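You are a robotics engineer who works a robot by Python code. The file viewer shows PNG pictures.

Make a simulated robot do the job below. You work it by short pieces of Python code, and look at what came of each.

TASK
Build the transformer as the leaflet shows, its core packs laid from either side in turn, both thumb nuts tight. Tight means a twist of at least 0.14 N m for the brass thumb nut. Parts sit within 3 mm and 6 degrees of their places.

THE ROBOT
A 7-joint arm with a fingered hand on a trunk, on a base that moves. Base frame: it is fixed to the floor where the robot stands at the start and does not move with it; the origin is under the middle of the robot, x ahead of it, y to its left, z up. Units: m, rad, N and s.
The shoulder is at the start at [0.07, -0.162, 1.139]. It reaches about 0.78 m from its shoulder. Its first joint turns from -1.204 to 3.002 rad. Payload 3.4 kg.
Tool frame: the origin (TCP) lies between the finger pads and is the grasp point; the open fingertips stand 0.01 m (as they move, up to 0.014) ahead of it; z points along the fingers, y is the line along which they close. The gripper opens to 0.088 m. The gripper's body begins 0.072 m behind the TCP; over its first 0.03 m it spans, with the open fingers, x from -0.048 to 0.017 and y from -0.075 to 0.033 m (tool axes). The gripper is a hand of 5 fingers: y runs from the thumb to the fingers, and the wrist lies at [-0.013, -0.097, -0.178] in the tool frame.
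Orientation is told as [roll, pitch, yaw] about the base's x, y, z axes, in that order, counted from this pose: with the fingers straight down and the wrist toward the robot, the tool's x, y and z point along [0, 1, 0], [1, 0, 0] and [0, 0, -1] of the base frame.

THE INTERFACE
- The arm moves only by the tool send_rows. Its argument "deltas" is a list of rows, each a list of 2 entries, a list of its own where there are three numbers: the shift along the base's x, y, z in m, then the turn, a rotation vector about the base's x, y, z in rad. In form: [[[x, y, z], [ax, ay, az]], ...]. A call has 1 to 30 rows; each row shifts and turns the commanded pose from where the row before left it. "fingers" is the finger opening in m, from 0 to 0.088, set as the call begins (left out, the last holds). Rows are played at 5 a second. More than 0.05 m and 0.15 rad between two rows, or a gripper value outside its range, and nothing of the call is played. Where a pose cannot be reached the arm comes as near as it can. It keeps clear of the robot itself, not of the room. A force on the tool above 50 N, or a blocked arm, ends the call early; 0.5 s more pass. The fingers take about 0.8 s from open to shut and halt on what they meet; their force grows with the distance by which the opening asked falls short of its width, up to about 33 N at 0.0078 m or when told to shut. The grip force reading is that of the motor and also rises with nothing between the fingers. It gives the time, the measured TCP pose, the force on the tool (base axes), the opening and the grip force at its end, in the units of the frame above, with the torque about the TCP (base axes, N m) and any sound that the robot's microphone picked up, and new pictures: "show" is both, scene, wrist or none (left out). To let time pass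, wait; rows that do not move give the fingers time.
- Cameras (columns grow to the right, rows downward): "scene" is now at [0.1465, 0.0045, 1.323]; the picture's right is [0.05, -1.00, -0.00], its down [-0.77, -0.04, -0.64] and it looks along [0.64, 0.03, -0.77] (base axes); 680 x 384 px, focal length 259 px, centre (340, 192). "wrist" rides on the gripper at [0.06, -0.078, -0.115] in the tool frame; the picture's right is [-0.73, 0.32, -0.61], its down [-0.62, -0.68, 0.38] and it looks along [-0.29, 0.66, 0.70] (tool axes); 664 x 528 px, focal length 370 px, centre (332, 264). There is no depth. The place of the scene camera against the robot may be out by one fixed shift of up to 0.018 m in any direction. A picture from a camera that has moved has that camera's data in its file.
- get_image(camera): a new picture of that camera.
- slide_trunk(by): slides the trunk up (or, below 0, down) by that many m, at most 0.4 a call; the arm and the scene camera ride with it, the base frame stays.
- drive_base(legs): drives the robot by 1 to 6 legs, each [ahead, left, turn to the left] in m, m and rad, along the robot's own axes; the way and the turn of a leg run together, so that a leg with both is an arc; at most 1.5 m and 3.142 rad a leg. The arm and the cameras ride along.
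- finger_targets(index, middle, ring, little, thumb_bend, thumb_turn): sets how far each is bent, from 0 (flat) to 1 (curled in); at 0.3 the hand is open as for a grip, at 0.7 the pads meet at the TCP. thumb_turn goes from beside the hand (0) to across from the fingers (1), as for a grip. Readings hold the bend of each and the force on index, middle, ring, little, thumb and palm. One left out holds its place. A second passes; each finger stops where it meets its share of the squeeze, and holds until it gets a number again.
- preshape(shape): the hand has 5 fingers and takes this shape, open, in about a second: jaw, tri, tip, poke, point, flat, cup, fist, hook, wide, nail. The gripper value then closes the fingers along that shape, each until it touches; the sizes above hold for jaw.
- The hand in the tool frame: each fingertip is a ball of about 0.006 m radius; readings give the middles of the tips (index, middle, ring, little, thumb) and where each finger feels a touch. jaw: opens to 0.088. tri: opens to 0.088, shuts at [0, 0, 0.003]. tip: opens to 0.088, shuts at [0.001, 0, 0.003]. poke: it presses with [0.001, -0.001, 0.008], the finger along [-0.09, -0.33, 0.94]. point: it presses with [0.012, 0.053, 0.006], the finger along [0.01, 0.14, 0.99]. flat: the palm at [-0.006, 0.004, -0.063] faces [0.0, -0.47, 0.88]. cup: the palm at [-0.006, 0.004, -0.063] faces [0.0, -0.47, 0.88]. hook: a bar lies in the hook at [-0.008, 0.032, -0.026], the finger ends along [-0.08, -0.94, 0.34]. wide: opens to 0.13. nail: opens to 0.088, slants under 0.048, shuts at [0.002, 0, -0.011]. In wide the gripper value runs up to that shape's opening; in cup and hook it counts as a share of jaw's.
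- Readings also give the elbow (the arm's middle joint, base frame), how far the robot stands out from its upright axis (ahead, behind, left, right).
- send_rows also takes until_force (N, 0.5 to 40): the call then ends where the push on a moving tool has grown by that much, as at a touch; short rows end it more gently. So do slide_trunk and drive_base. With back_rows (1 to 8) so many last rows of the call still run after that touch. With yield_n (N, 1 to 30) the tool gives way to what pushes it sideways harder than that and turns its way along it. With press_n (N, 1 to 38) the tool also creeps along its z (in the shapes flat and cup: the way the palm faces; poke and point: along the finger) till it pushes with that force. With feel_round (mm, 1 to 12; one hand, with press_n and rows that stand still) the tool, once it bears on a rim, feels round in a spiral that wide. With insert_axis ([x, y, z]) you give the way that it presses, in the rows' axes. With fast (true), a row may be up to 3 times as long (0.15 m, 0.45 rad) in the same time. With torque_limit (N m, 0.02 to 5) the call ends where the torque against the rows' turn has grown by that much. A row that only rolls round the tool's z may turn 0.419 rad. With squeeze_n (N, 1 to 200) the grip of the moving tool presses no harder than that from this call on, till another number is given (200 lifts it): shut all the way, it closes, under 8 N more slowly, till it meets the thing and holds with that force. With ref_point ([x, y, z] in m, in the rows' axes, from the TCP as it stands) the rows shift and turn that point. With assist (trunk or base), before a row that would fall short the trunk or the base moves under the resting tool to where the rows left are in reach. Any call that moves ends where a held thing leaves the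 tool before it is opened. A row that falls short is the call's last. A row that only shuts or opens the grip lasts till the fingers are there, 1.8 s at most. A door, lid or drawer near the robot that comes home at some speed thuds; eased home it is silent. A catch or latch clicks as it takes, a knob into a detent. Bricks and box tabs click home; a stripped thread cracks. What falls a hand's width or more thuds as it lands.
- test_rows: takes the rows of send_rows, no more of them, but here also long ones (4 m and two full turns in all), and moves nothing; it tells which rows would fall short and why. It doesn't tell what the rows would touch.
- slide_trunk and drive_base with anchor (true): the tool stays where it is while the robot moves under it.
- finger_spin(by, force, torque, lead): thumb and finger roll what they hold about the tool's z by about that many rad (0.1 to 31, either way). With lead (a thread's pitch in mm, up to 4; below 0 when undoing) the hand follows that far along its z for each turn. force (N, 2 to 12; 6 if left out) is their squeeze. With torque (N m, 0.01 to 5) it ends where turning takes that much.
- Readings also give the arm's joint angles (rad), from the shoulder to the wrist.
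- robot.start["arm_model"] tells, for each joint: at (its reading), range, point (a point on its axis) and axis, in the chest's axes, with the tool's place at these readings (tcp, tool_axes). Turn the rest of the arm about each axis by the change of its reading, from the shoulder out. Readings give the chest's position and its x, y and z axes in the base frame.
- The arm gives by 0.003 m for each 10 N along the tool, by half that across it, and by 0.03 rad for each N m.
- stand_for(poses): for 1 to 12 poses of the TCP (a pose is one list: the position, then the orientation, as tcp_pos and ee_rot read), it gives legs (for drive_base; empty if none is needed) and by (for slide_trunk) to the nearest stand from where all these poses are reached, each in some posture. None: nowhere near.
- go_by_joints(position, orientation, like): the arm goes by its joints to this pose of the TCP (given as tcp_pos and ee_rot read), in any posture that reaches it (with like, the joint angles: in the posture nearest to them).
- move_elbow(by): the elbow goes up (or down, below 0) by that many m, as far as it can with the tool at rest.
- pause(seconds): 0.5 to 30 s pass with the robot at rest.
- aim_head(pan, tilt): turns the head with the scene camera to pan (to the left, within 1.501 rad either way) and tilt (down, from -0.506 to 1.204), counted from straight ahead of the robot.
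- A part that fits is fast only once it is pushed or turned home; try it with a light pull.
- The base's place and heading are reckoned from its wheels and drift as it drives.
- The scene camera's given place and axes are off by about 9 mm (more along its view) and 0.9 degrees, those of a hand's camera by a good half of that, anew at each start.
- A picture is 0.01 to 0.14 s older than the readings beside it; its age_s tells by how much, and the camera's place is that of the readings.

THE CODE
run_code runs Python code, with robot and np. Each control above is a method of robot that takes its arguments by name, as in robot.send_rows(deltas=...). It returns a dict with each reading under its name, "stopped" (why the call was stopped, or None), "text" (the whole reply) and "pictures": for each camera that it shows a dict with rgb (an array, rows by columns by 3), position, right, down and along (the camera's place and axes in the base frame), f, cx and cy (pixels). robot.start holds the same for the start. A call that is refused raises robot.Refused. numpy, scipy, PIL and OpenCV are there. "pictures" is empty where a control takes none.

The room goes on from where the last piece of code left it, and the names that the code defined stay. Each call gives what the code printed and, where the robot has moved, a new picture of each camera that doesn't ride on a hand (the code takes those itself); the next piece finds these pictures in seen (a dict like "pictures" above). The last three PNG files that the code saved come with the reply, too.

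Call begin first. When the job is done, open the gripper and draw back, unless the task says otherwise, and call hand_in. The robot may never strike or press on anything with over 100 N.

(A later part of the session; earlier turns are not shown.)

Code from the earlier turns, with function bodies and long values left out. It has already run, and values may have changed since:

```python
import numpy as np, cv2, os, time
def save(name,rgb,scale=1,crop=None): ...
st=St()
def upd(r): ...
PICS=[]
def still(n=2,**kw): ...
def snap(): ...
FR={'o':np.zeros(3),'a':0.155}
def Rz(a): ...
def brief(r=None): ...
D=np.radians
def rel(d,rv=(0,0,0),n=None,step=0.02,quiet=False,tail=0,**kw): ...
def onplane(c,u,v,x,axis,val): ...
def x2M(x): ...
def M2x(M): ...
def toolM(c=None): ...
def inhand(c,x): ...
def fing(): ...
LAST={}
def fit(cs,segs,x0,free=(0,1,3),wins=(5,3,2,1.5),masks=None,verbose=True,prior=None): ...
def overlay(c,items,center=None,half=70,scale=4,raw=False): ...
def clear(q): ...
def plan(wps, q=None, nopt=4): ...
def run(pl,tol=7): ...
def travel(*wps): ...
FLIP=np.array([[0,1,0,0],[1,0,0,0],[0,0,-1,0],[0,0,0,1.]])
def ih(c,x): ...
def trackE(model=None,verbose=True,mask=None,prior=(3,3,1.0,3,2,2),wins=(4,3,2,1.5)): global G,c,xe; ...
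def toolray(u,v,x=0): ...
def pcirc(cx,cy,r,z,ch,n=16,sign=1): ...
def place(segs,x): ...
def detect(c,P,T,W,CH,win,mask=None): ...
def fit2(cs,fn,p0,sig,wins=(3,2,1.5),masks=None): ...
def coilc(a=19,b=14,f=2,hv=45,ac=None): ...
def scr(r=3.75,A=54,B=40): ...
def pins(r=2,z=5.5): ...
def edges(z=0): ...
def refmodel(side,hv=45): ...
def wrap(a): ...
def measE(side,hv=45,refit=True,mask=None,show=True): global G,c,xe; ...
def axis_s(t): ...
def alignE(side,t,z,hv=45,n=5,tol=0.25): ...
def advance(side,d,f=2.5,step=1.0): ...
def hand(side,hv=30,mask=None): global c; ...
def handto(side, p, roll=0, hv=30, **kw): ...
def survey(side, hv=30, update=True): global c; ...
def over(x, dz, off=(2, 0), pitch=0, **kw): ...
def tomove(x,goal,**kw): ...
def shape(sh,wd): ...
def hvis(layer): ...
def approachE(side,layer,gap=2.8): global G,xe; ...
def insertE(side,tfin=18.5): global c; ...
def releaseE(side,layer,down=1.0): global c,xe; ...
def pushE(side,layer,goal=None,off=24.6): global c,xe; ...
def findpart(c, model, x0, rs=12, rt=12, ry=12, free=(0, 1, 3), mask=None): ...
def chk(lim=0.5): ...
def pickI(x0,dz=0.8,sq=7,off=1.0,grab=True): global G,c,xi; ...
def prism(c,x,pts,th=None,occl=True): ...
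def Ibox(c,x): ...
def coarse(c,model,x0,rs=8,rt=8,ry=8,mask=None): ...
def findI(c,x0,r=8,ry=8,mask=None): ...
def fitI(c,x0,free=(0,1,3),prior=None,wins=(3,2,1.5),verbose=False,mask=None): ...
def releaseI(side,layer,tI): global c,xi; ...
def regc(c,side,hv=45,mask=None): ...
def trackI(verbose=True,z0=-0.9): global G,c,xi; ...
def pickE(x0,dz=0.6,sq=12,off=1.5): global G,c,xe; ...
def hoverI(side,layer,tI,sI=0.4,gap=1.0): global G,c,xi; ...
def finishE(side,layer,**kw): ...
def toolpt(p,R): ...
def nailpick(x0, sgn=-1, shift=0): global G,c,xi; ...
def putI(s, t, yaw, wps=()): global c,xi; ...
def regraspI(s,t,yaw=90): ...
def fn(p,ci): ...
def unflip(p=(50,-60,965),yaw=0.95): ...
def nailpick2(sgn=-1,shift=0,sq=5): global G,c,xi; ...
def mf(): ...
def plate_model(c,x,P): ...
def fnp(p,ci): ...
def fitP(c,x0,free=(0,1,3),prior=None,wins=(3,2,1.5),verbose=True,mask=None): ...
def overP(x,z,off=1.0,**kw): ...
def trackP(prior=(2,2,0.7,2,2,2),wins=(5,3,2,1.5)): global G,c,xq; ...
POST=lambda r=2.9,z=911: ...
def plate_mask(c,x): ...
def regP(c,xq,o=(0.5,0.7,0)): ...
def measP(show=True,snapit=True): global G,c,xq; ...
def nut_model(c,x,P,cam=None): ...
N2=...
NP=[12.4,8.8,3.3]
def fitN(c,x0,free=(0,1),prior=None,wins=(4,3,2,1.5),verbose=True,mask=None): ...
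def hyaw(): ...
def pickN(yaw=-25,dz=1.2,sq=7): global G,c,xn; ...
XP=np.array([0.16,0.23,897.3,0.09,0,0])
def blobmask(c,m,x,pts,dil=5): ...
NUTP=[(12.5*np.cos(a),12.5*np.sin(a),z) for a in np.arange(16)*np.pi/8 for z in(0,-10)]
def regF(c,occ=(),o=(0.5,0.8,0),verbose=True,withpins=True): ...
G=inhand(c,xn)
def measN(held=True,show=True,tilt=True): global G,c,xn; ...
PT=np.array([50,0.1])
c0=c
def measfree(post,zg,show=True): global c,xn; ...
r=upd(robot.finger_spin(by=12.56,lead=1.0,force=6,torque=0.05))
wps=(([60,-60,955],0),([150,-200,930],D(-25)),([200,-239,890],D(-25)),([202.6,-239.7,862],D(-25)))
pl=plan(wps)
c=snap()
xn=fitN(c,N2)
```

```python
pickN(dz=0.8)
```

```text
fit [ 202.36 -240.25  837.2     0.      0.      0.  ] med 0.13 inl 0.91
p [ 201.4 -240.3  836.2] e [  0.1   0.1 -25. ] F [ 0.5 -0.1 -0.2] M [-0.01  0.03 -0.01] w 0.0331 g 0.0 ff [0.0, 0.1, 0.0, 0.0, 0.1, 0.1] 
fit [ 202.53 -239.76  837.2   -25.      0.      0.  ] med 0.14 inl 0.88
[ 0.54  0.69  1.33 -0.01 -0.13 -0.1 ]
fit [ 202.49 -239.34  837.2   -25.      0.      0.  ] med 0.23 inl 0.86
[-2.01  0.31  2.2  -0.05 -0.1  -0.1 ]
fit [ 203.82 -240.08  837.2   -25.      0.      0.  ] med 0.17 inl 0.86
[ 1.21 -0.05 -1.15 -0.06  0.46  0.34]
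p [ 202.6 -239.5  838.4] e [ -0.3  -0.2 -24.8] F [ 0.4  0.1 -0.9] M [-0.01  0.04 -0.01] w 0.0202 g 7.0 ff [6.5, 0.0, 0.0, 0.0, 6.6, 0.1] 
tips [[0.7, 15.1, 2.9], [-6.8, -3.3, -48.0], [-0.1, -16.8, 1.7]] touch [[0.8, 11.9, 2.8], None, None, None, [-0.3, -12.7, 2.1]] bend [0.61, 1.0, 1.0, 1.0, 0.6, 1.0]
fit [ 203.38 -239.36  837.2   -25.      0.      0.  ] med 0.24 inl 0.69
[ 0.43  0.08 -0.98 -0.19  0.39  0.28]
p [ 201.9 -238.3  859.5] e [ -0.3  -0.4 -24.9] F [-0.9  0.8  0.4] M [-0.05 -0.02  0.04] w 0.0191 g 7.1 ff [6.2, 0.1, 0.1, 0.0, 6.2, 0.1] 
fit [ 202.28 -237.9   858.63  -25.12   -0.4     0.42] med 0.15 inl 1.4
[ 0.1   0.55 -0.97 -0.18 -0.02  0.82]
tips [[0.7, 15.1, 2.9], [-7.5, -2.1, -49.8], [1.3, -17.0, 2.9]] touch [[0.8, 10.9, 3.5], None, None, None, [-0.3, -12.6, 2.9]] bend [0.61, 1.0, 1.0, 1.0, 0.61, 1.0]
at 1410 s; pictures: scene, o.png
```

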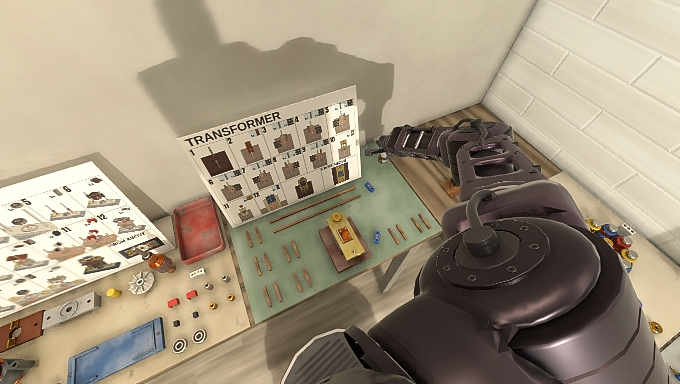

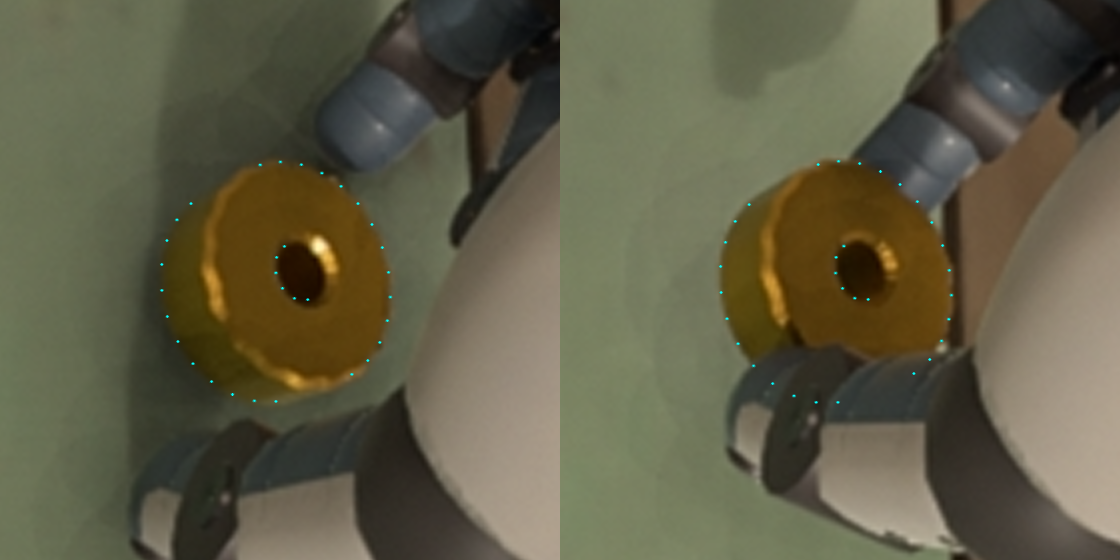

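```python
g=M2x(FLIP@G); g[2]=-0.5; G=FLIP@x2M(g)
YN=170
wps=(([190,-235,900],D(-25)),([130,-170,945],D(-20)),([60,-60,960],0),([10,60,960],0.3),([10,70,960],1.6),([-10,60,955],2.6),([-50,14,945],D(YN)))
pl=plan(wps+(([-50,0,910],D(YN)),([-50,0,910],D(YN-45))))
for a,q,ok,e in pl:
    if e or not ok: print(a.round(1),q.round(2),ok,np.round(clear(q)))
travel(*wps); still()
c=snap(); xn=fitN(c,M2x(toolM(c)@G),(0,1,4,5),(1,1,1,1,4,4)); print(ih(c,xn)); G=inhand(c,xn)
mod=regF(c,[(xn,NUTP),([50,0,912,0],NUTP)],withpins=False); xn=M2x(c['TM']@G); print(xn.round(2))
xpost=fit([c],pcirc(0,0,2.2,0,(0.33,0.33,0.33),12),[-50,0,911,0],free=(0,1),wins=(3,2,1.5))
save('o.png',overlay(c,[(nut_model(c,xn,NP),xn),(mod,[0,0,0,0]),(pcirc(0,0,2.2,0,(0.33,0.33,0.33),12),xpost)],center=(200,350),half=(190,170),scale=3))
```

```text
[ 190.  -235.   900.    -0.4    0. ] [ 0.62  1.19 -1.26  1.15  0.67 -0.5   1.27] True [ 59. 886.]
[ 130.  -170.   945.    -0.3    0. ] [ 0.61  1.41 -1.33  1.72  0.4  -0.72  1.62] True [ 42. 931.]
[ 60. -60. 960.   0.   0.] [ 0.55  1.43 -1.37  2.13  0.15 -0.85  1.62] True [ 92. 946.]
[ 10.   60.  960.    0.3   0. ] [ 0.66  1.21 -1.54  2.33  0.05 -1.08  1.49] True [143. 946.]
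[ 10.   70.  960.    1.6   0. ] [ 0.87  1.24 -1.54  1.98  1.61 -0.58 -0.87] True [161. 946.]
[-10.   60.  955.    2.6   0. ] [ 1.33  0.99 -2.05  1.77  2.03 -1.01 -1.88] True [130. 941.]
[-50.  14. 945.   3.   0.] [ 1.33  1.03 -2.13  1.87  1.87 -1.12 -2.09] True [158. 931.]
[-50.   0. 910.   3.   0.] [ 1.21  1.02 -2.08  1.76  1.85 -1.1  -2.18] True [149. 896.]
[-50.    0.  910.    2.2   0. ] [ 0.88  1.25 -1.73  1.82  1.94 -0.79 -1.78] True [180. 896.]
p [-49.9  14.5 944.8] e [  0.1  -0.1 170. ] F [-0.9  1.3 -0.3] M [-0.01  0.02 -0.03] w 0.0192 g 6.9 ff [6.3, 0.1, 0.1, 0.1, 6.1, 0.1] 
[ 1.281  1.049 -2.056  1.874  1.85  -1.157 -2.084]
fit [-50.15  12.6  944.96 169.73   1.39   1.38] med 0.12 inl 1.4
[-0.42  1.11 -0.5  -0.19  1.18  1.51]
reg [-0.54  1.5  -0.72  0.13] 0.12 0.55 [-49.59  11.21 945.68 169.61   1.39   1.38]
fit [-48.83  -1.65 911.     0.     0.     0.  ] med 0.08 inl 0.42
at 1423 s; pictures: scene, o.png
```

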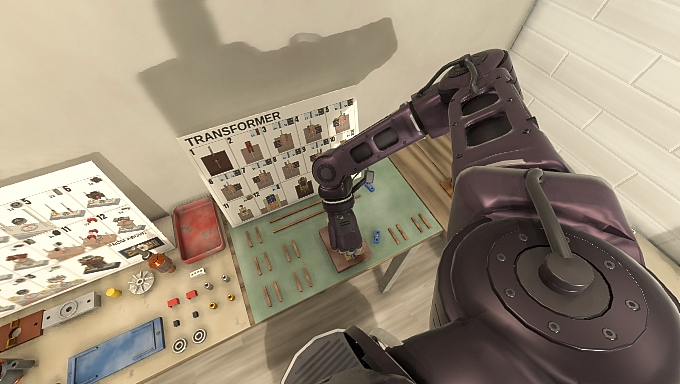

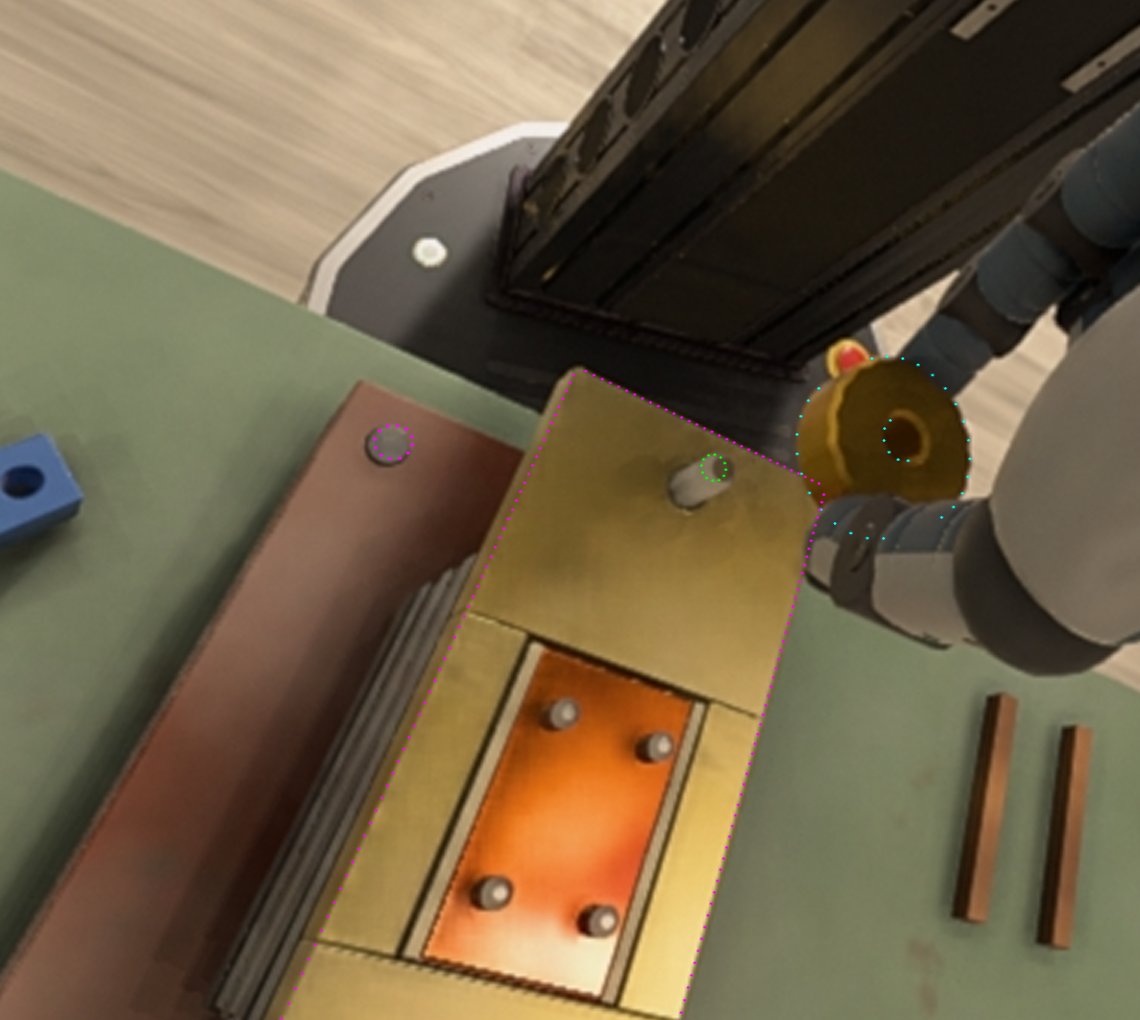

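```python
save('o.png',np.hstack([overlay(c,[],center=(240,335),half=30,scale=12,raw=True),overlay(c,[(pcirc(-50,0,2.2,911,(1,1,1))+pcirc(-50,0,3,910,(1,1,1)),[0,0,0,0]),(pcirc(-50,0,3.8,0,(1,1,1)),XP)],center=(240,335),half=30,scale=12)]))
```

```text
at 1423 s; pictures: o.png
```

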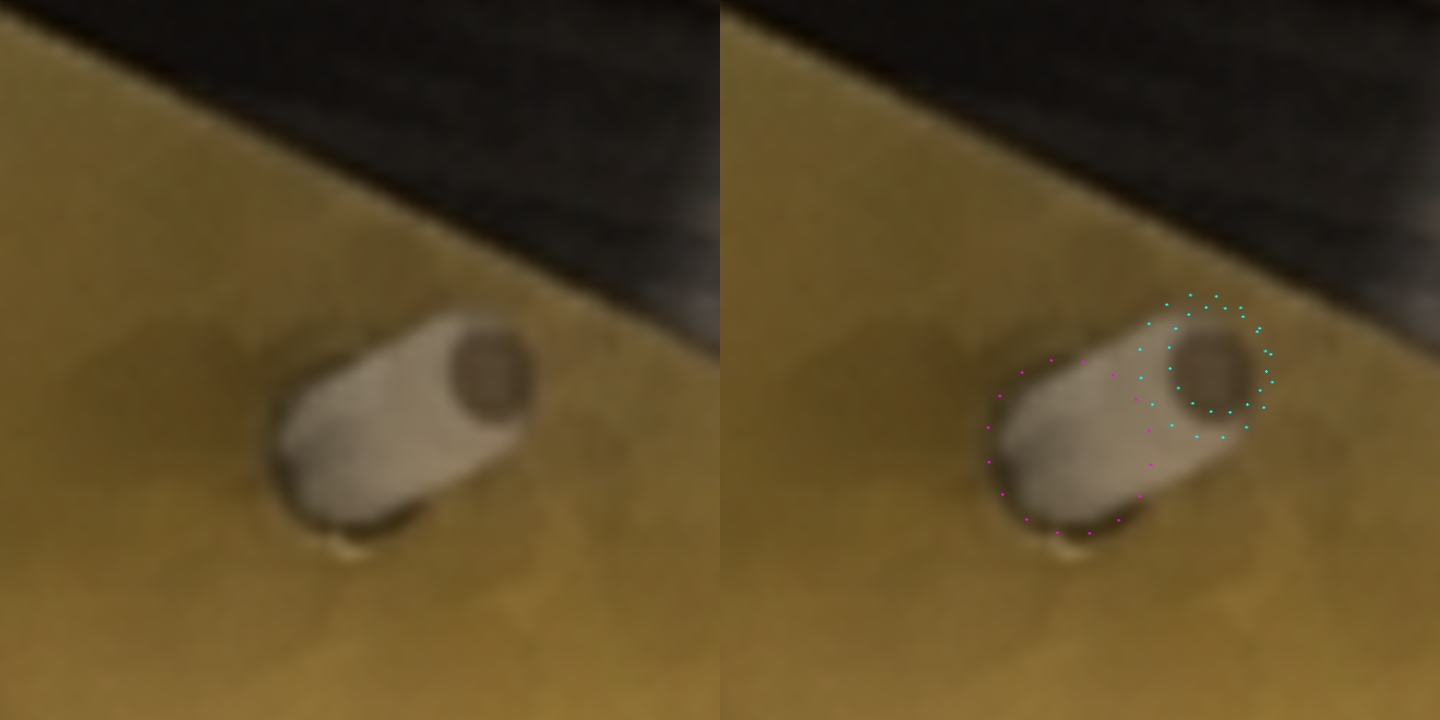

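```python
pt=onplane(c,210+492/12,305+375/12,[0,0,0,0],2,911); print(pt)
PT2=pt[:2]*0.8+np.array([-50,0])*0.2
r=rel([PT2[0]-xn[0],PT2[1]-xn[1],0],tail=1,quiet=True); r=rel([0,0,929-xn[2]],n=5,until_force=2,tail=2)
for k in range(6):
    bot=measN(); d=PT2-(bot[:2]+xn[:2])/2
    if np.abs(d).max()<0.3 and abs(xn[2]-927)<0.8: break
    r=rel([d[0]*0.7,d[1]*0.7,(927-xn[2])*0.7],n=1,tail=3,quiet=True)
```

```text
[-49.2909  -0.0119 911.    ]
p [-50.2   2.1 928.5] e [  0.2  -0.1 169.9] F [ 0.8  0.9 -0.2] M [0.   0.01 0.01] w 0.0192 g 6.7 ff [6.7, 0.0, 0.1, 0.1, 6.5, 0.0] 
reg [-0.5   0.68  0.2   0.41] 0.1 0.39 in hand [-0.27  0.53 -0.5  -0.19  0.59  1.64] 1.33 abs [-49.77   1.92 927.98 169.34   0.79   1.51] bottom [-49.46   1.68 914.99] 0.0192
reg [0.2  1.77 0.23 0.4 ] 0.11 0.37 in hand [-0.3   0.48 -0.5  -0.19  0.53  1.8 ] 1.33 abs [-49.81   0.32 927.07 169.35   0.73   1.69] bottom [-49.47   0.08 914.07] 0.0192
at 1426 s; pictures: scene, o.png
```

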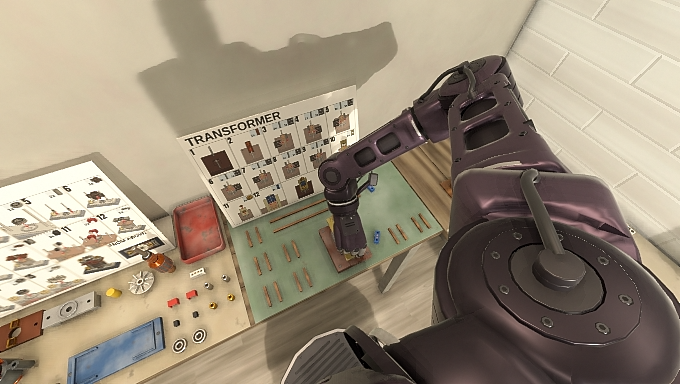

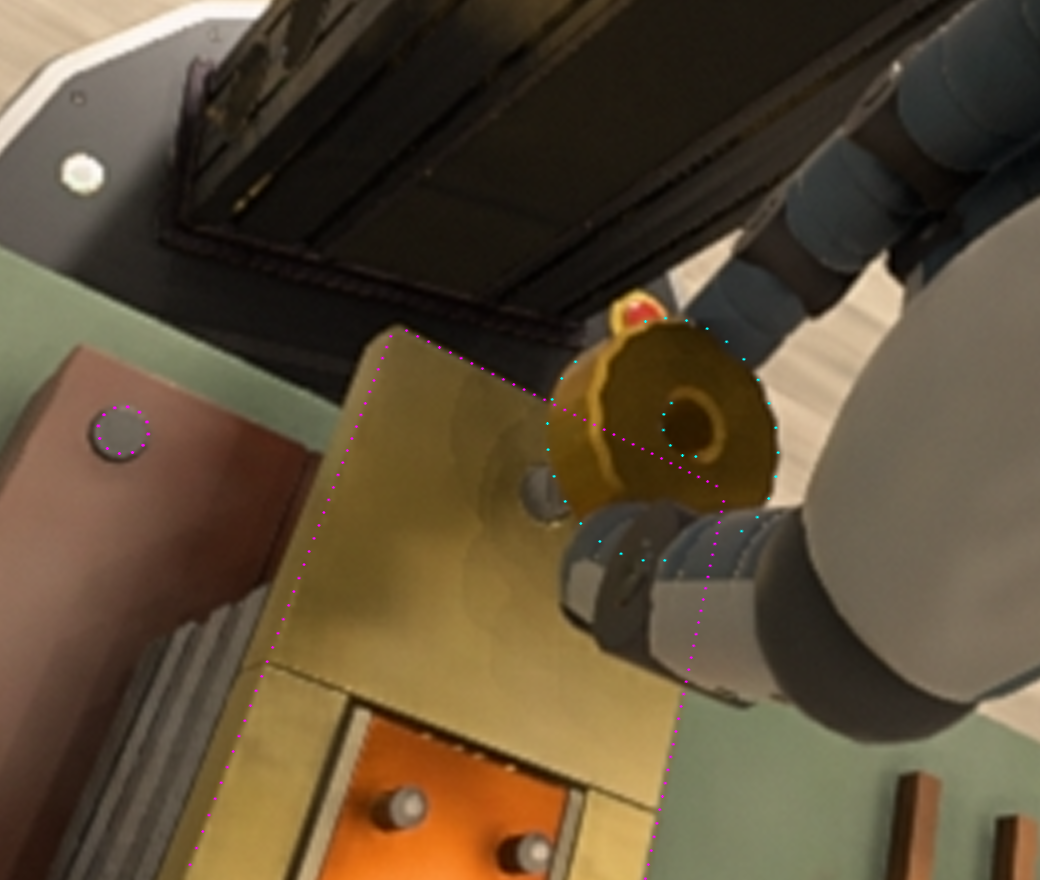

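```python
for k in range(12):
    d=PT2-(bot[:2]+xn[:2])/2; d=np.where(np.abs(d)>0.35,d*0.5,0)
    r=rel([d[0],d[1],-1.3],n=2,tail=4,until_force=3,quiet=True); print(r['stopped'],mf().round(2) if 'mean force' in r else '',r.get('sound'))
    bot=measN()
    if r['stopped'] or mf()[2]>0.5: break
```

```text
None [ 0.36  0.13 -0.3 ] None
reg [-1.34 -0.26 -0.    0.08] 0.13 0.43 in hand [-0.11  0.78 -0.5  -0.19  1.37  1.75] 1.38 abs [-49.58   2.43 926.16 169.62   1.57   1.66] bottom [-49.27   2.01 913.17] 0.0191
None [ 0.24  0.08 -0.55] None
reg [0.83 1.07 2.56 0.31] 0.09 0.36 in hand [-0.1   0.78 -0.5  -0.19  1.7   1.84] 1.36 abs [-51.01  -1.   921.53 169.42   1.88   1.71] bottom [-50.71  -1.49 908.54] 0.0191
None [ 0.2  -0.08 -0.28] None
reg [-0.54  1.55  0.14  0.45] 0.13 0.38 in hand [-0.07  0.48 -0.5  -0.19  0.94  1.9 ] 1.41 abs [-49.05  -0.59 923.23 169.3    1.12   1.82] bottom [-48.69  -0.92 910.24] 0.0198
None [-0.3  -0.27 -0.73] None
reg [0.12 1.35 0.09 0.43] 0.11 0.37 in hand [-0.06  0.55 -0.5  -0.19  0.35  2.27] 1.34 abs [-49.98   0.55 921.04 169.3    0.53   2.18] bottom [-49.52   0.34 908.05] 0.0198
None [ 0.11 -0.27 -0.38] None
reg [-0.15  0.79  0.15  0.47] 0.13 0.37 in hand [-0.01  0.59 -0.5  -0.19 -0.05  2.6 ] 1.4 abs [-50.37   0.15 920.38 169.24   0.17   2.52] bottom [-49.81   0.01 907.39] 0.0198
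None [-0.15 -0.16 -0.5 ] None
reg [0.77 1.92 0.3  0.44] 0.15 0.36 in hand [-0.05  0.64 -0.5  -0.19 -0.54  2.71] 1.36 abs [-50.03   0.7  917.94 169.28  -0.31   2.62] bottom [-49.43   0.66 904.95] 0.0198
None [ 0.04 -0.15 -0.29] None
reg [0.44 1.67 0.23 0.5 ] 0.13 0.34 in hand [-0.16  0.57 -0.5  -0.19 -0.55  2.66] 1.36 abs [-49.89   0.11 916.98 169.23  -0.32   2.59] bottom [-49.29   0.08 903.99] 0.0198
stopped in row 3: the force on the tool changed by as much as was asked; the commanded pose now lies on the row's line, as far along as the tool got  None
reg [0.22 1.42 0.12 0.47] 0.12 0.35 in hand [-0.36  0.52 -0.5  -0.19 -0.48  2.4 ] 1.41 abs [-49.62   0.04 916.11 169.25  -0.33   2.29] bottom [-49.1    0.01 903.12] 0.0192
at 1437 s; pictures: scene, o.png
```

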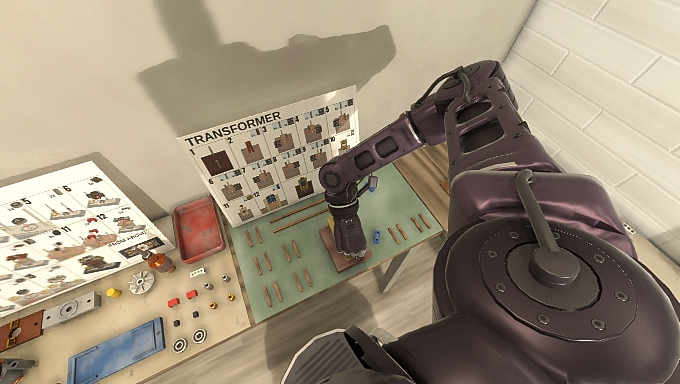

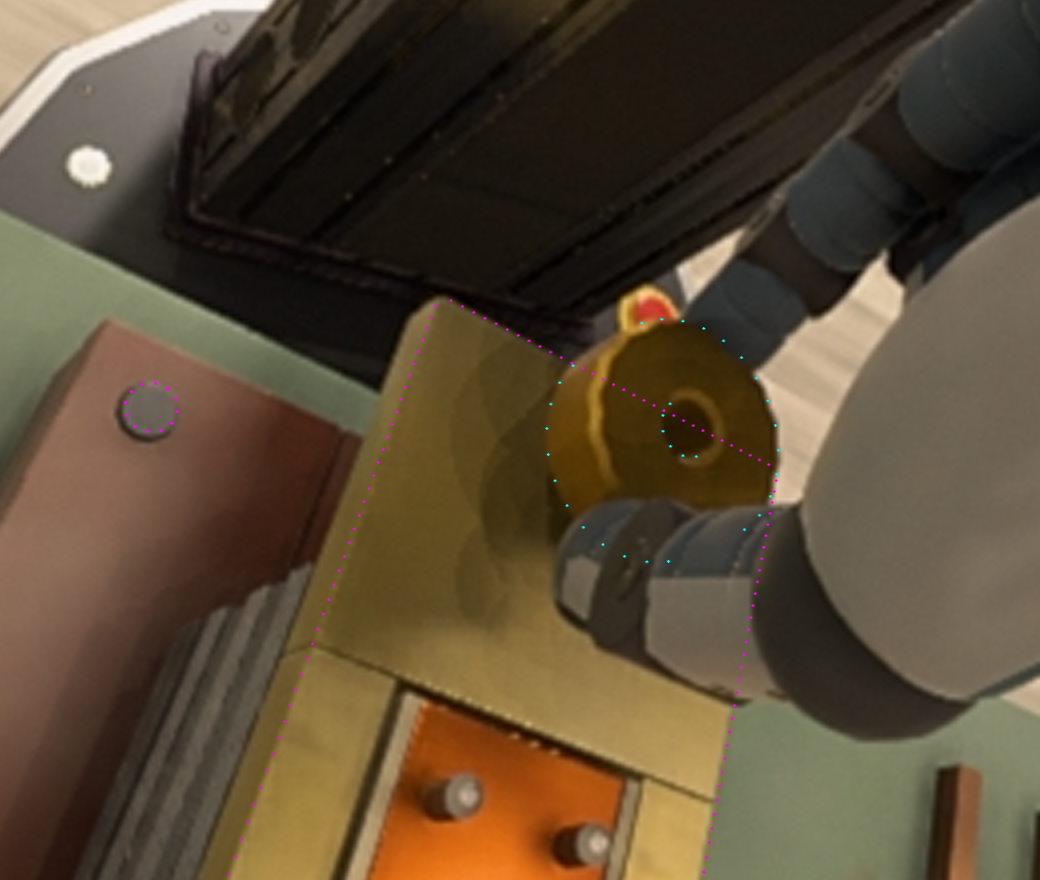

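```python
still(4); print(mf())
def spin(**kw):
    r=upd(robot.finger_spin(**kw)); print('spin:',r['stopped'],r.get('fingers rolled'),r.get('strokes'),{k:r[k] for k in r if k not in KEYS0}); brief(); return r
KEYS0=set(st.r)|{'fingers rolled','strokes'}
spin(by=6.28,lead=1.5,force=6,torque=0.07)
measfree([-49.7,0],915)
```

```text
[-0.1349  1.6878 -1.25  ]
spin: None 6.248 9 {}
p [-49.8   1.1 916.2] e [  0.2  -0.1 169.9] F [-0.5  0.4  0.8] M [ 0.01 -0.01  0.  ] w 0.0266 g 0.0 ff [0.1, 0.0, 0.0, 0.0, 0.1, 0.0] 
reg [-0.12  0.28  0.31  0.43] 0.12 0.35 nut [-49.71   0.01 914.52] 1.21 hand [-49.89   0.54 915.7  169.51   0.16  -0.1 ]
at 1456 s; pictures: scene, o.png
```

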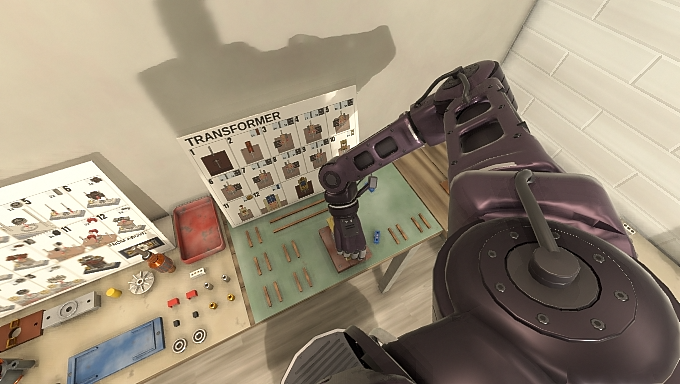

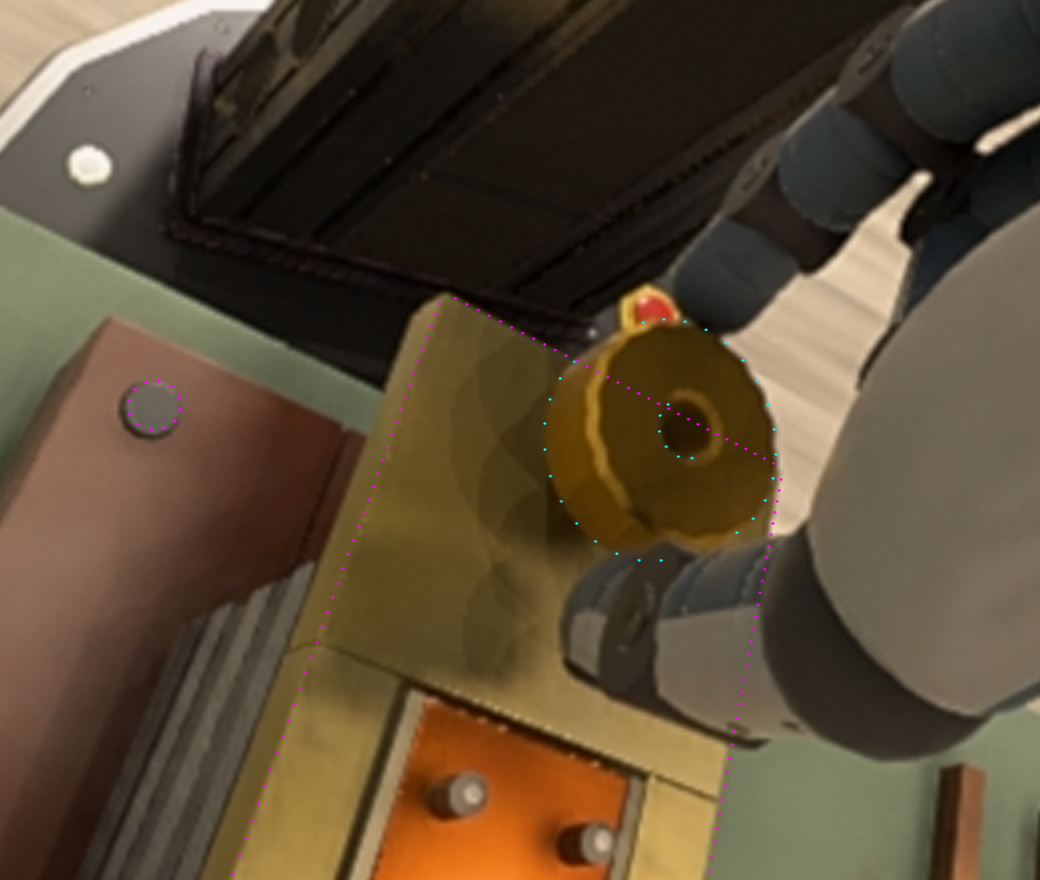

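```python
rel([0,-0.4,-2.2],n=2,tail=2,until_force=2.5)
spin(by=12.56,lead=1.3,force=6,torque=0.07)
measfree([-49.7,0],912)
```

```text
p [-49.    0.9 913.5] e [  0.2  -0.1 169.9] F [-0.   0.5  0.1] M [ 0.03  0.02 -0.01] w 0.0263 g 0.1 ff [0.0, 0.0, 0.1, 0.2, 0.0, 0.0] 
spin: None 12.636 18 {}
p [-50.2   1.1 910.3] e [  0.2  -0.1 169.9] F [ 0.5 -0.1 -0.4] M [-0.02  0.    0.  ] w 0.0193 g 0.0 ff [0.0, 0.0, 0.0, 0.0, 0.0, 0.1] 
reg [-0.5   1.43  0.25  0.56] 0.14 0.31 nut [-49.69   0.03 912.1 ] 1.28 hand [-49.69   0.27 911.   169.34   0.21  -0.06]
at 1495 s; pictures: scene, o.png
```

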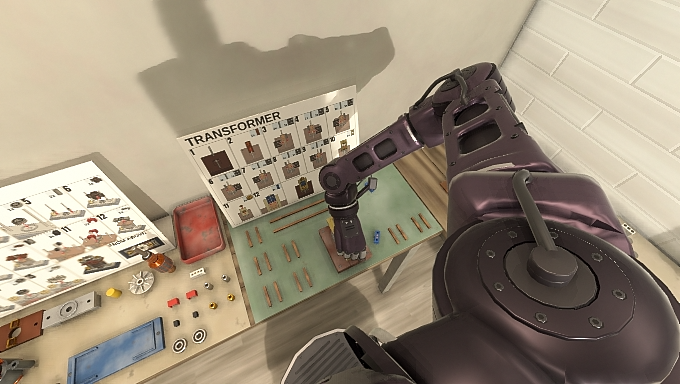

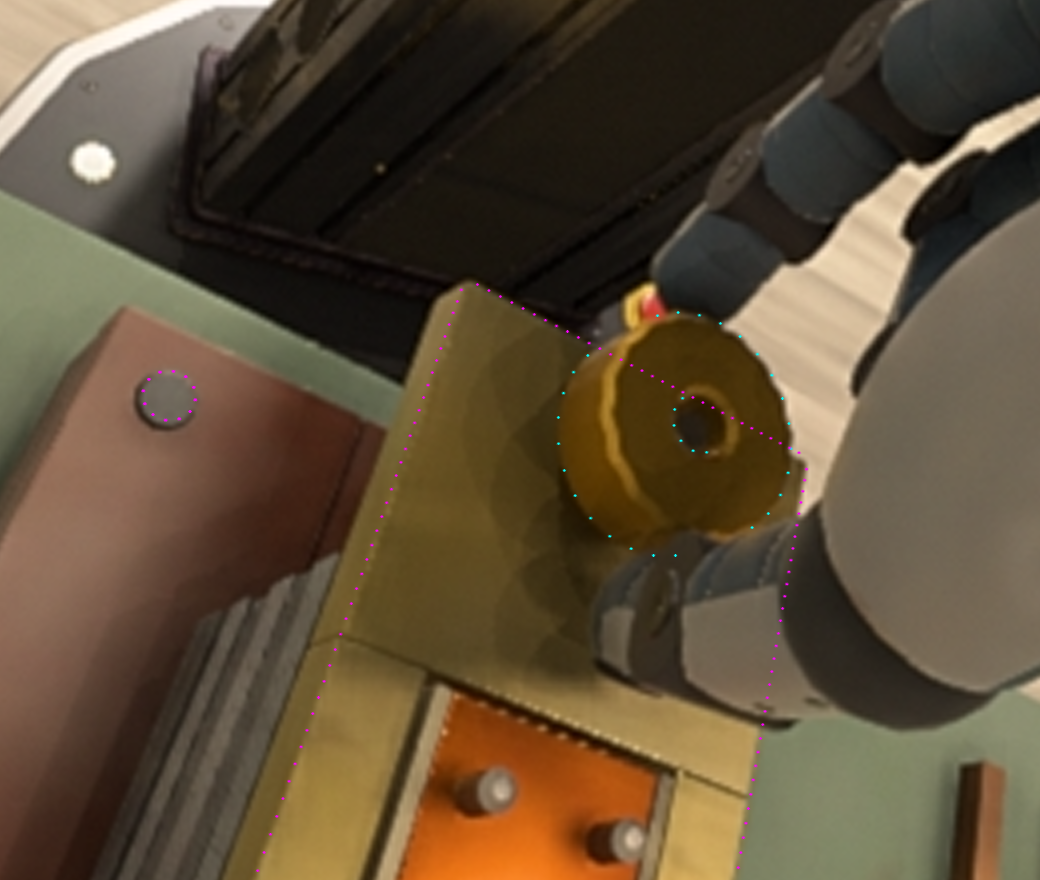

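```python
for k in range(2):
    r=spin(by=3.14,lead=1.3,force=6,torque=0.07)
    measfree([-49.7,0],911)
    if r['stopped']: break
```

```text
spin: the twist at the wrist rose to the torque asked for 1.187 2 {}
p [-50.1   1.2 910.3] e [  0.2  -0.1 169.9] F [ 0.2  0.9 -0.2] M [0.   0.   0.03] w 0.0268 g 0.0 ff [0.1, 0.0, 0.0, 0.1, 0.0, 0.0] the twist at the wrist rose to the torque asked for
reg [-0.42  1.5   0.23  0.47] 0.13 0.31 nut [-49.7    0.02 911.98] 1.29 hand [-49.77   0.22 911.02 169.44   0.22  -0.06]
at 1503 s; pictures: scene, o.png
```

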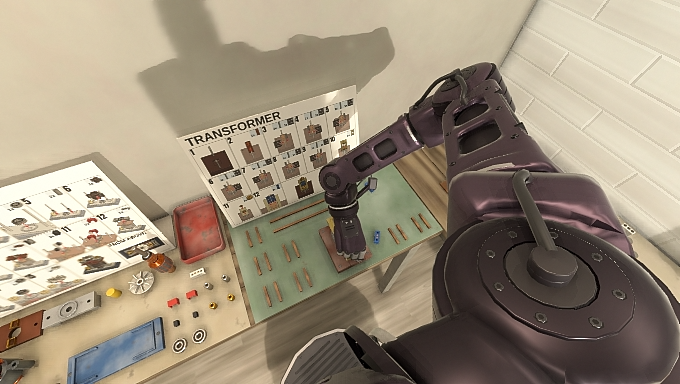

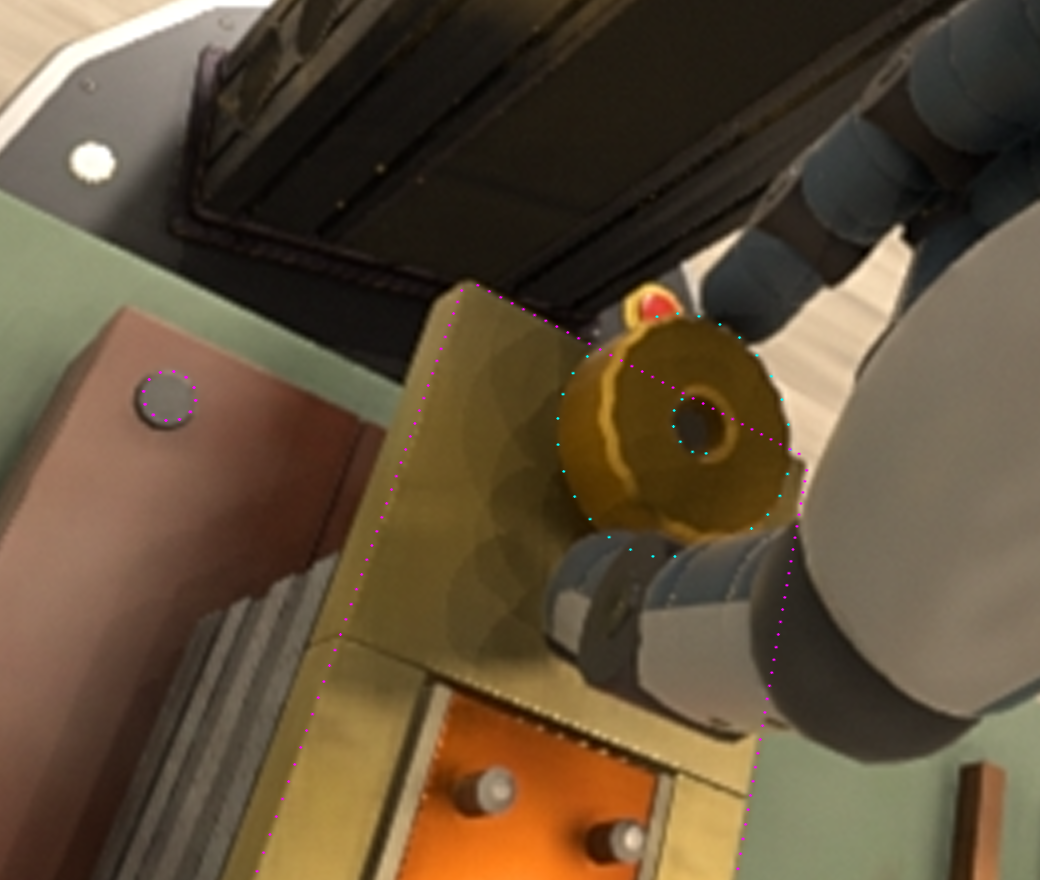

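```python
r=spin(by=3.14,lead=1.3,force=12,torque=0.2); print(r['text'])
measfree([-49.7,0],911)
```

```text
spin: None 3.142 4 {}
p [-43.9   0.6 907.1] e [ -0.2   0.3 110. ] F [ 1.2 -0.1  3. ] M [ 0.05 -0.02 -0.02] w 0.0274 g 0.1 ff [2.6, 0.0, 0.0, 0.0, 0.8, 0.0] 
time: 1531.5
tcp_pos: [0.3844, 0.099, 0.9071]
ee_rot: [-0.003, 0.006, 2.066]
wrist_force: [1.2, 0.1, 3.0]
mean force: [2.33, 0.58, 3.12]
moment: [0.05, -0.01, -0.02]
grip_width: 0.0274
grasp_force: 0.1
shape: tip
bend: [0.57, 1.0, 1.0, 1.0, 0.61, 1.0]
finger forces: [2.6, 0.0, 0.0, 0.0, 0.8, 0.0]
fingertips: [[-0.0006, 0.0197, 0.0025], [-0.008, -0.0015, -0.05], [-0.0214, -0.0036, -0.0549], [-0.0311, -0.0054, -0.0585], [-0.0005, -0.0137, 0.0014]]
touch: [[0.0011, 0.0217, 0.0089], -, -, -, [0.0009, -0.0137, 0.0073]]
joint angles: [0.648, 1.297, -1.491, 1.838, 1.911, -0.675, -1.599]
elbow: [0.3366, -0.1423, 1.2623]
trunk travel left (down, up): [-0.837, 0.103]
robot x, y, heading: [0.0327, 0.2214, 0.392]
stands out: [0.343, 0.261, 0.261, 0.518]
chest position: [0.0364, 0.2205, 1.351]
chest axes: [[0.9243, 0.3818, 0.0], [-0.3818, 0.9243, 0.0022], [0.0009, -0.0021, 1.0]]
head pan, tilt: [-0.7, 1.002]
fingers rolled: 3.142
strokes: 4
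reg [-0.94  1.35  0.08 -0.01] 0.11 0.28 nut [-48.93  -0.   912.11] 1.12 hand [-42.03  -1.31 907.1  109.98  -0.18   0.31]
at 1532 s; pictures: scene, o.png
```

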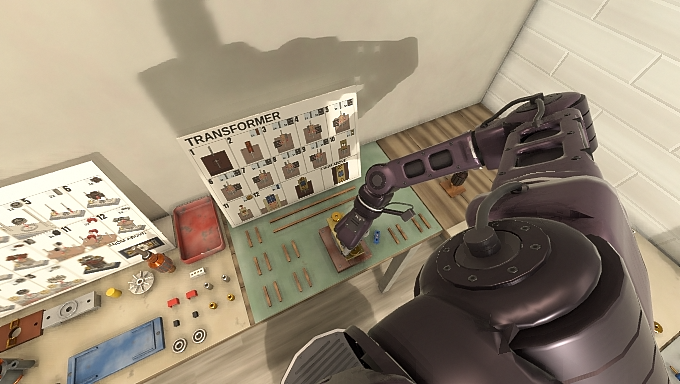

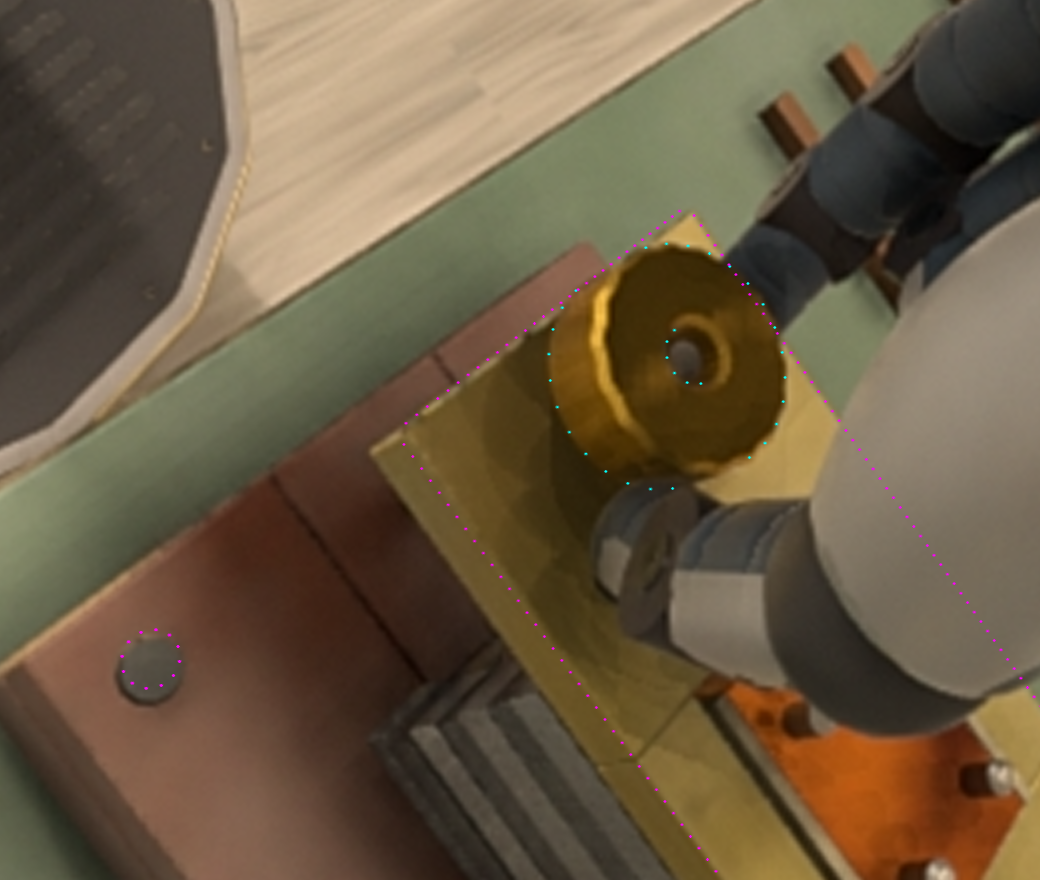

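```python
rel([0,0,2],n=1,quiet=True); still(4,fingers=0.044); rel([0,0,22],n=5,until_force=3)
shape('tri',0.044)
travel(([-50,1,935],D(175)))
still(); measfree([-49.7,0],912); fing()
save('a.png',c['rgb'],1.5)
```

```text
p [-41.3  -0.6 931.5] e [ -0.1   0.4 109.8] F [-0.5 -0.3  0. ] M [ 0.03 -0.   -0.01] w 0.0445 g 0.0 ff [0.0, 0.1, 0.0, 0.0, 0.1, 0.1] 
p [-50.2   2.3 934.4] e [ -0.2   0.1 175.1] F [-0.2  0.4 -0.6] M [-0.02  0.02  0.01] w 0.0442 g 0.0 ff [0.0, 0.0, 0.1, 0.0, 0.0, 0.0] 
[ 1.269  1.047 -2.065  1.855  1.815 -1.187 -2.168]
reg [ 0.47  0.72  0.15 -0.13] 0.15 0.37 nut [-49.8   -0.11 911.68] 1.29 hand [-50.79   0.53 934.7  175.3   -0.21   0.16]
tips [[7.2, 28.2, 2.4], [-7.9, 28.2, 2.9], [-0.2, -28.0, 3.2]] touch [] bend [0.5, 0.5, 0.95, 0.96, 0.5, 1.0]
at 1542 s; pictures: scene, o.png, a.png
```

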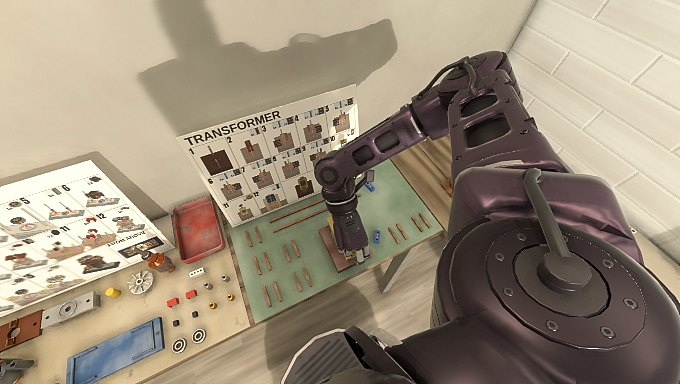

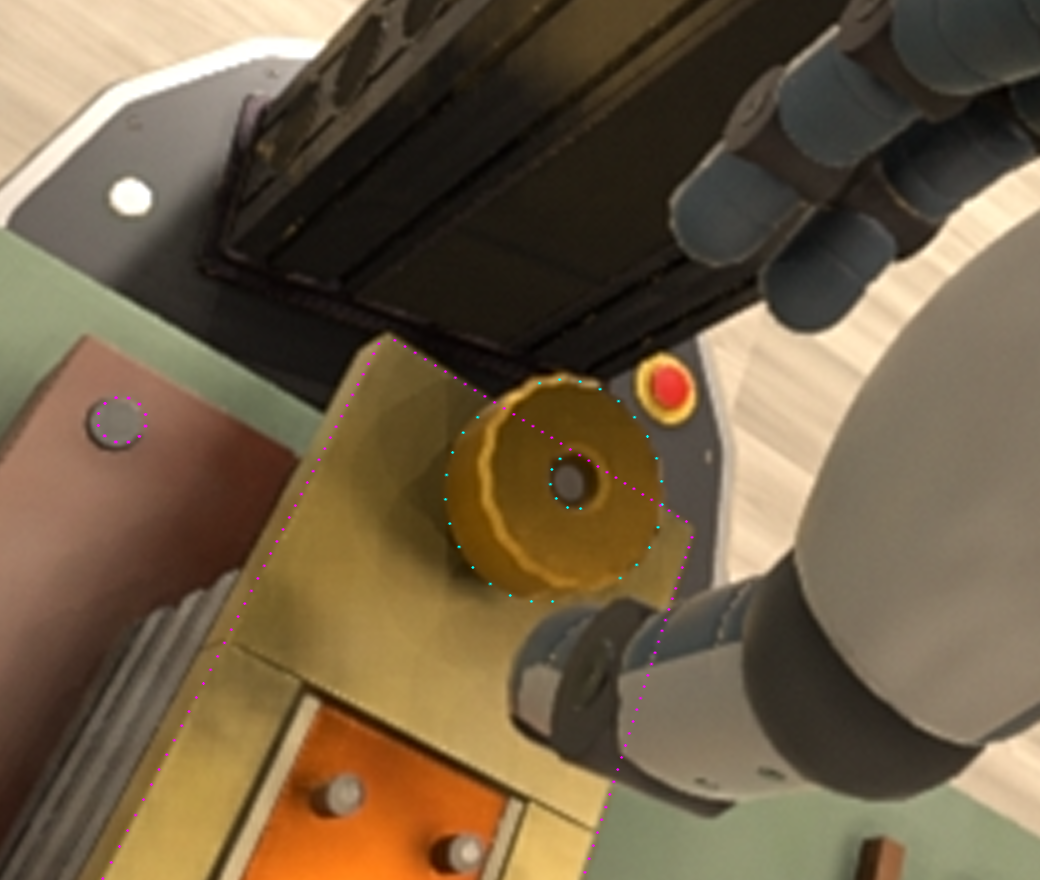

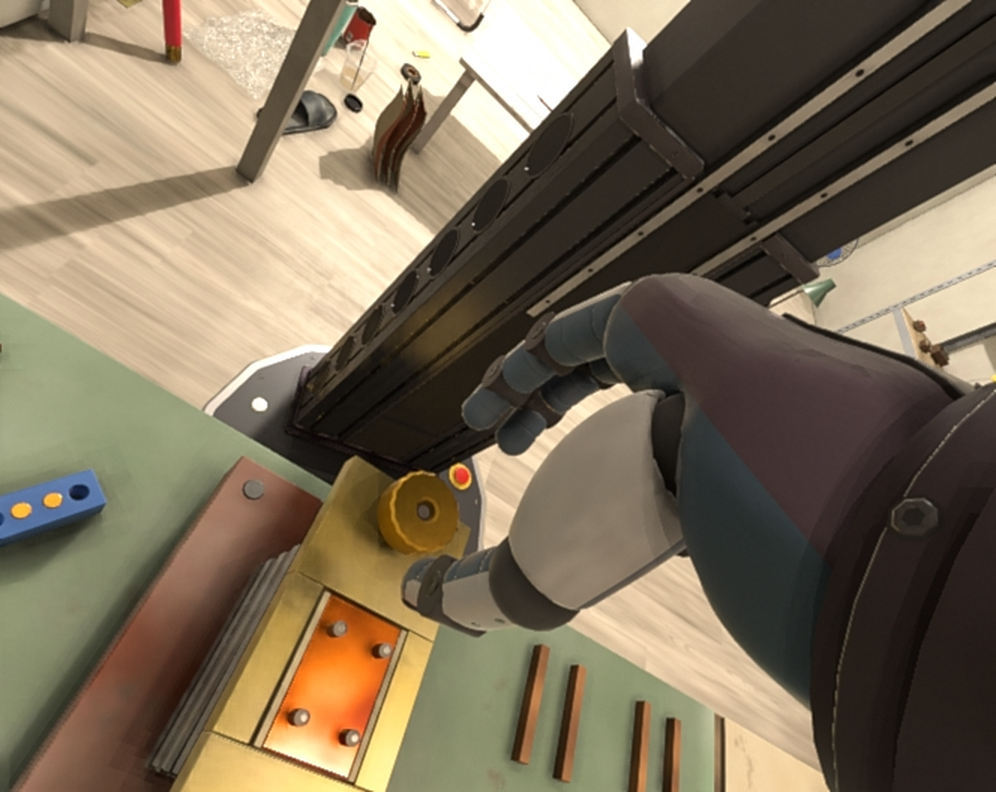

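```python
def avgM(n=6):
    Ms=[];Fs=[]
    for k in range(n):
        r=still(1); Ms.append(np.array(r['moment'])@Rz(FR['a'])); Fs.append(np.array(r['wrist_force'])@Rz(FR['a']))
    return np.mean(Ms,0),np.mean(Fs,0)
def seat(post,zt,yaw,dz=1.2):
    # put the open hand round the nut
    for k in range(5):
        x=measfree(post,zt); h=M2x(c['TM']@FLIP); e=M2x(np.linalg.inv(c['TM']@FLIP)@x2M([x[0],x[1],x[2],h[3]]))[:3]; print('   nut in hand',e.round(2))
        if abs(e[0])<0.6 and abs(e[1]+0.2)<0.45 and abs(e[2]-dz)<0.6: break
        d=np.array([x[0],x[1],x[2]-dz])+Rz(D(h[3]))@[0,0.2,0]-h[:3]
        if abs(d[2])>8: rel([d[0],d[1],0],quiet=True); r=rel([0,0,d[2]+2],n=10,until_force=3,tail=2,quiet=True)
        else: r=rel(d*0.8,n=2,until_force=3,tail=2,quiet=True)
        if r['stopped']: print(r['stopped'])
still(3,fingers=0.037)
seat([-49.7,0],911.7,175)
M0,F0=avgM(10); print('zero',M0.round(3),F0.round(2))
still(1,fingers=0.0,squeeze_n=18); still(4); brief(); fing()
M1,F1=avgM(); print((M1-M0).round(3),(F1-F0).round(2))
measfree([-49.7,0],911.7)
```

```text
reg [ 0.11  0.71  0.18 -0.12] 0.14 0.37 nut [-49.73  -0.04 911.27] 1.33 hand [-50.54   0.45 934.68 175.27  -0.21   0.16]
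   nut in hand [ -0.78   0.51 -23.41]
reg [-0.86 -0.19 -0.01 -0.52] 0.16 0.38 nut [-49.68   1.77 911.96] 1.21 hand [-48.49   1.07 912.89 175.64  -0.2    0.02]
   nut in hand [ 1.24 -0.61 -0.94]
reg [-1.65  0.21 -0.05  1.42] 0.31 0.22 nut [-49.67   2.26 911.09] 1.07 hand [-49.62   2.14 910.11 173.69  -0.2    0.11]
   nut in hand [ 0.07 -0.11  0.97]
zero [ 0.015 -0.01  -0.006] [ 0.32 -0.23  0.09]
p [-49.4   1.6 909.4] e [ -0.2   0.1 175.1] F [ 2.1 -1.4 -0.3] M [-0.01 -0.01 -0.04] w 0.0141 g 18.2 ff [9.3, 7.2, 0.0, 0.0, 16.7, 0.1] 
tips [[8.0, 13.3, 2.8], [-8.0, 12.3, 3.4], [-0.4, -16.3, 2.5]] touch [[6.0, 11.6, 2.3], [-5.7, 9.2, 3.9], None, None, [0.6, -12.0, 2.7]] bend [0.63, 0.65, 1.0, 1.0, 0.62, 1.0]
[-0.035  0.018  0.023] [ 1.84 -0.88 -0.17]
reg [-0.84  0.73  0.01  1.55] 0.3 0.21 nut [-49.68   2.24 911.27] 1.02 hand [-49.02   1.89 909.79 173.68  -0.15   0.08]
at 1554 s; pictures: scene, o.png
```

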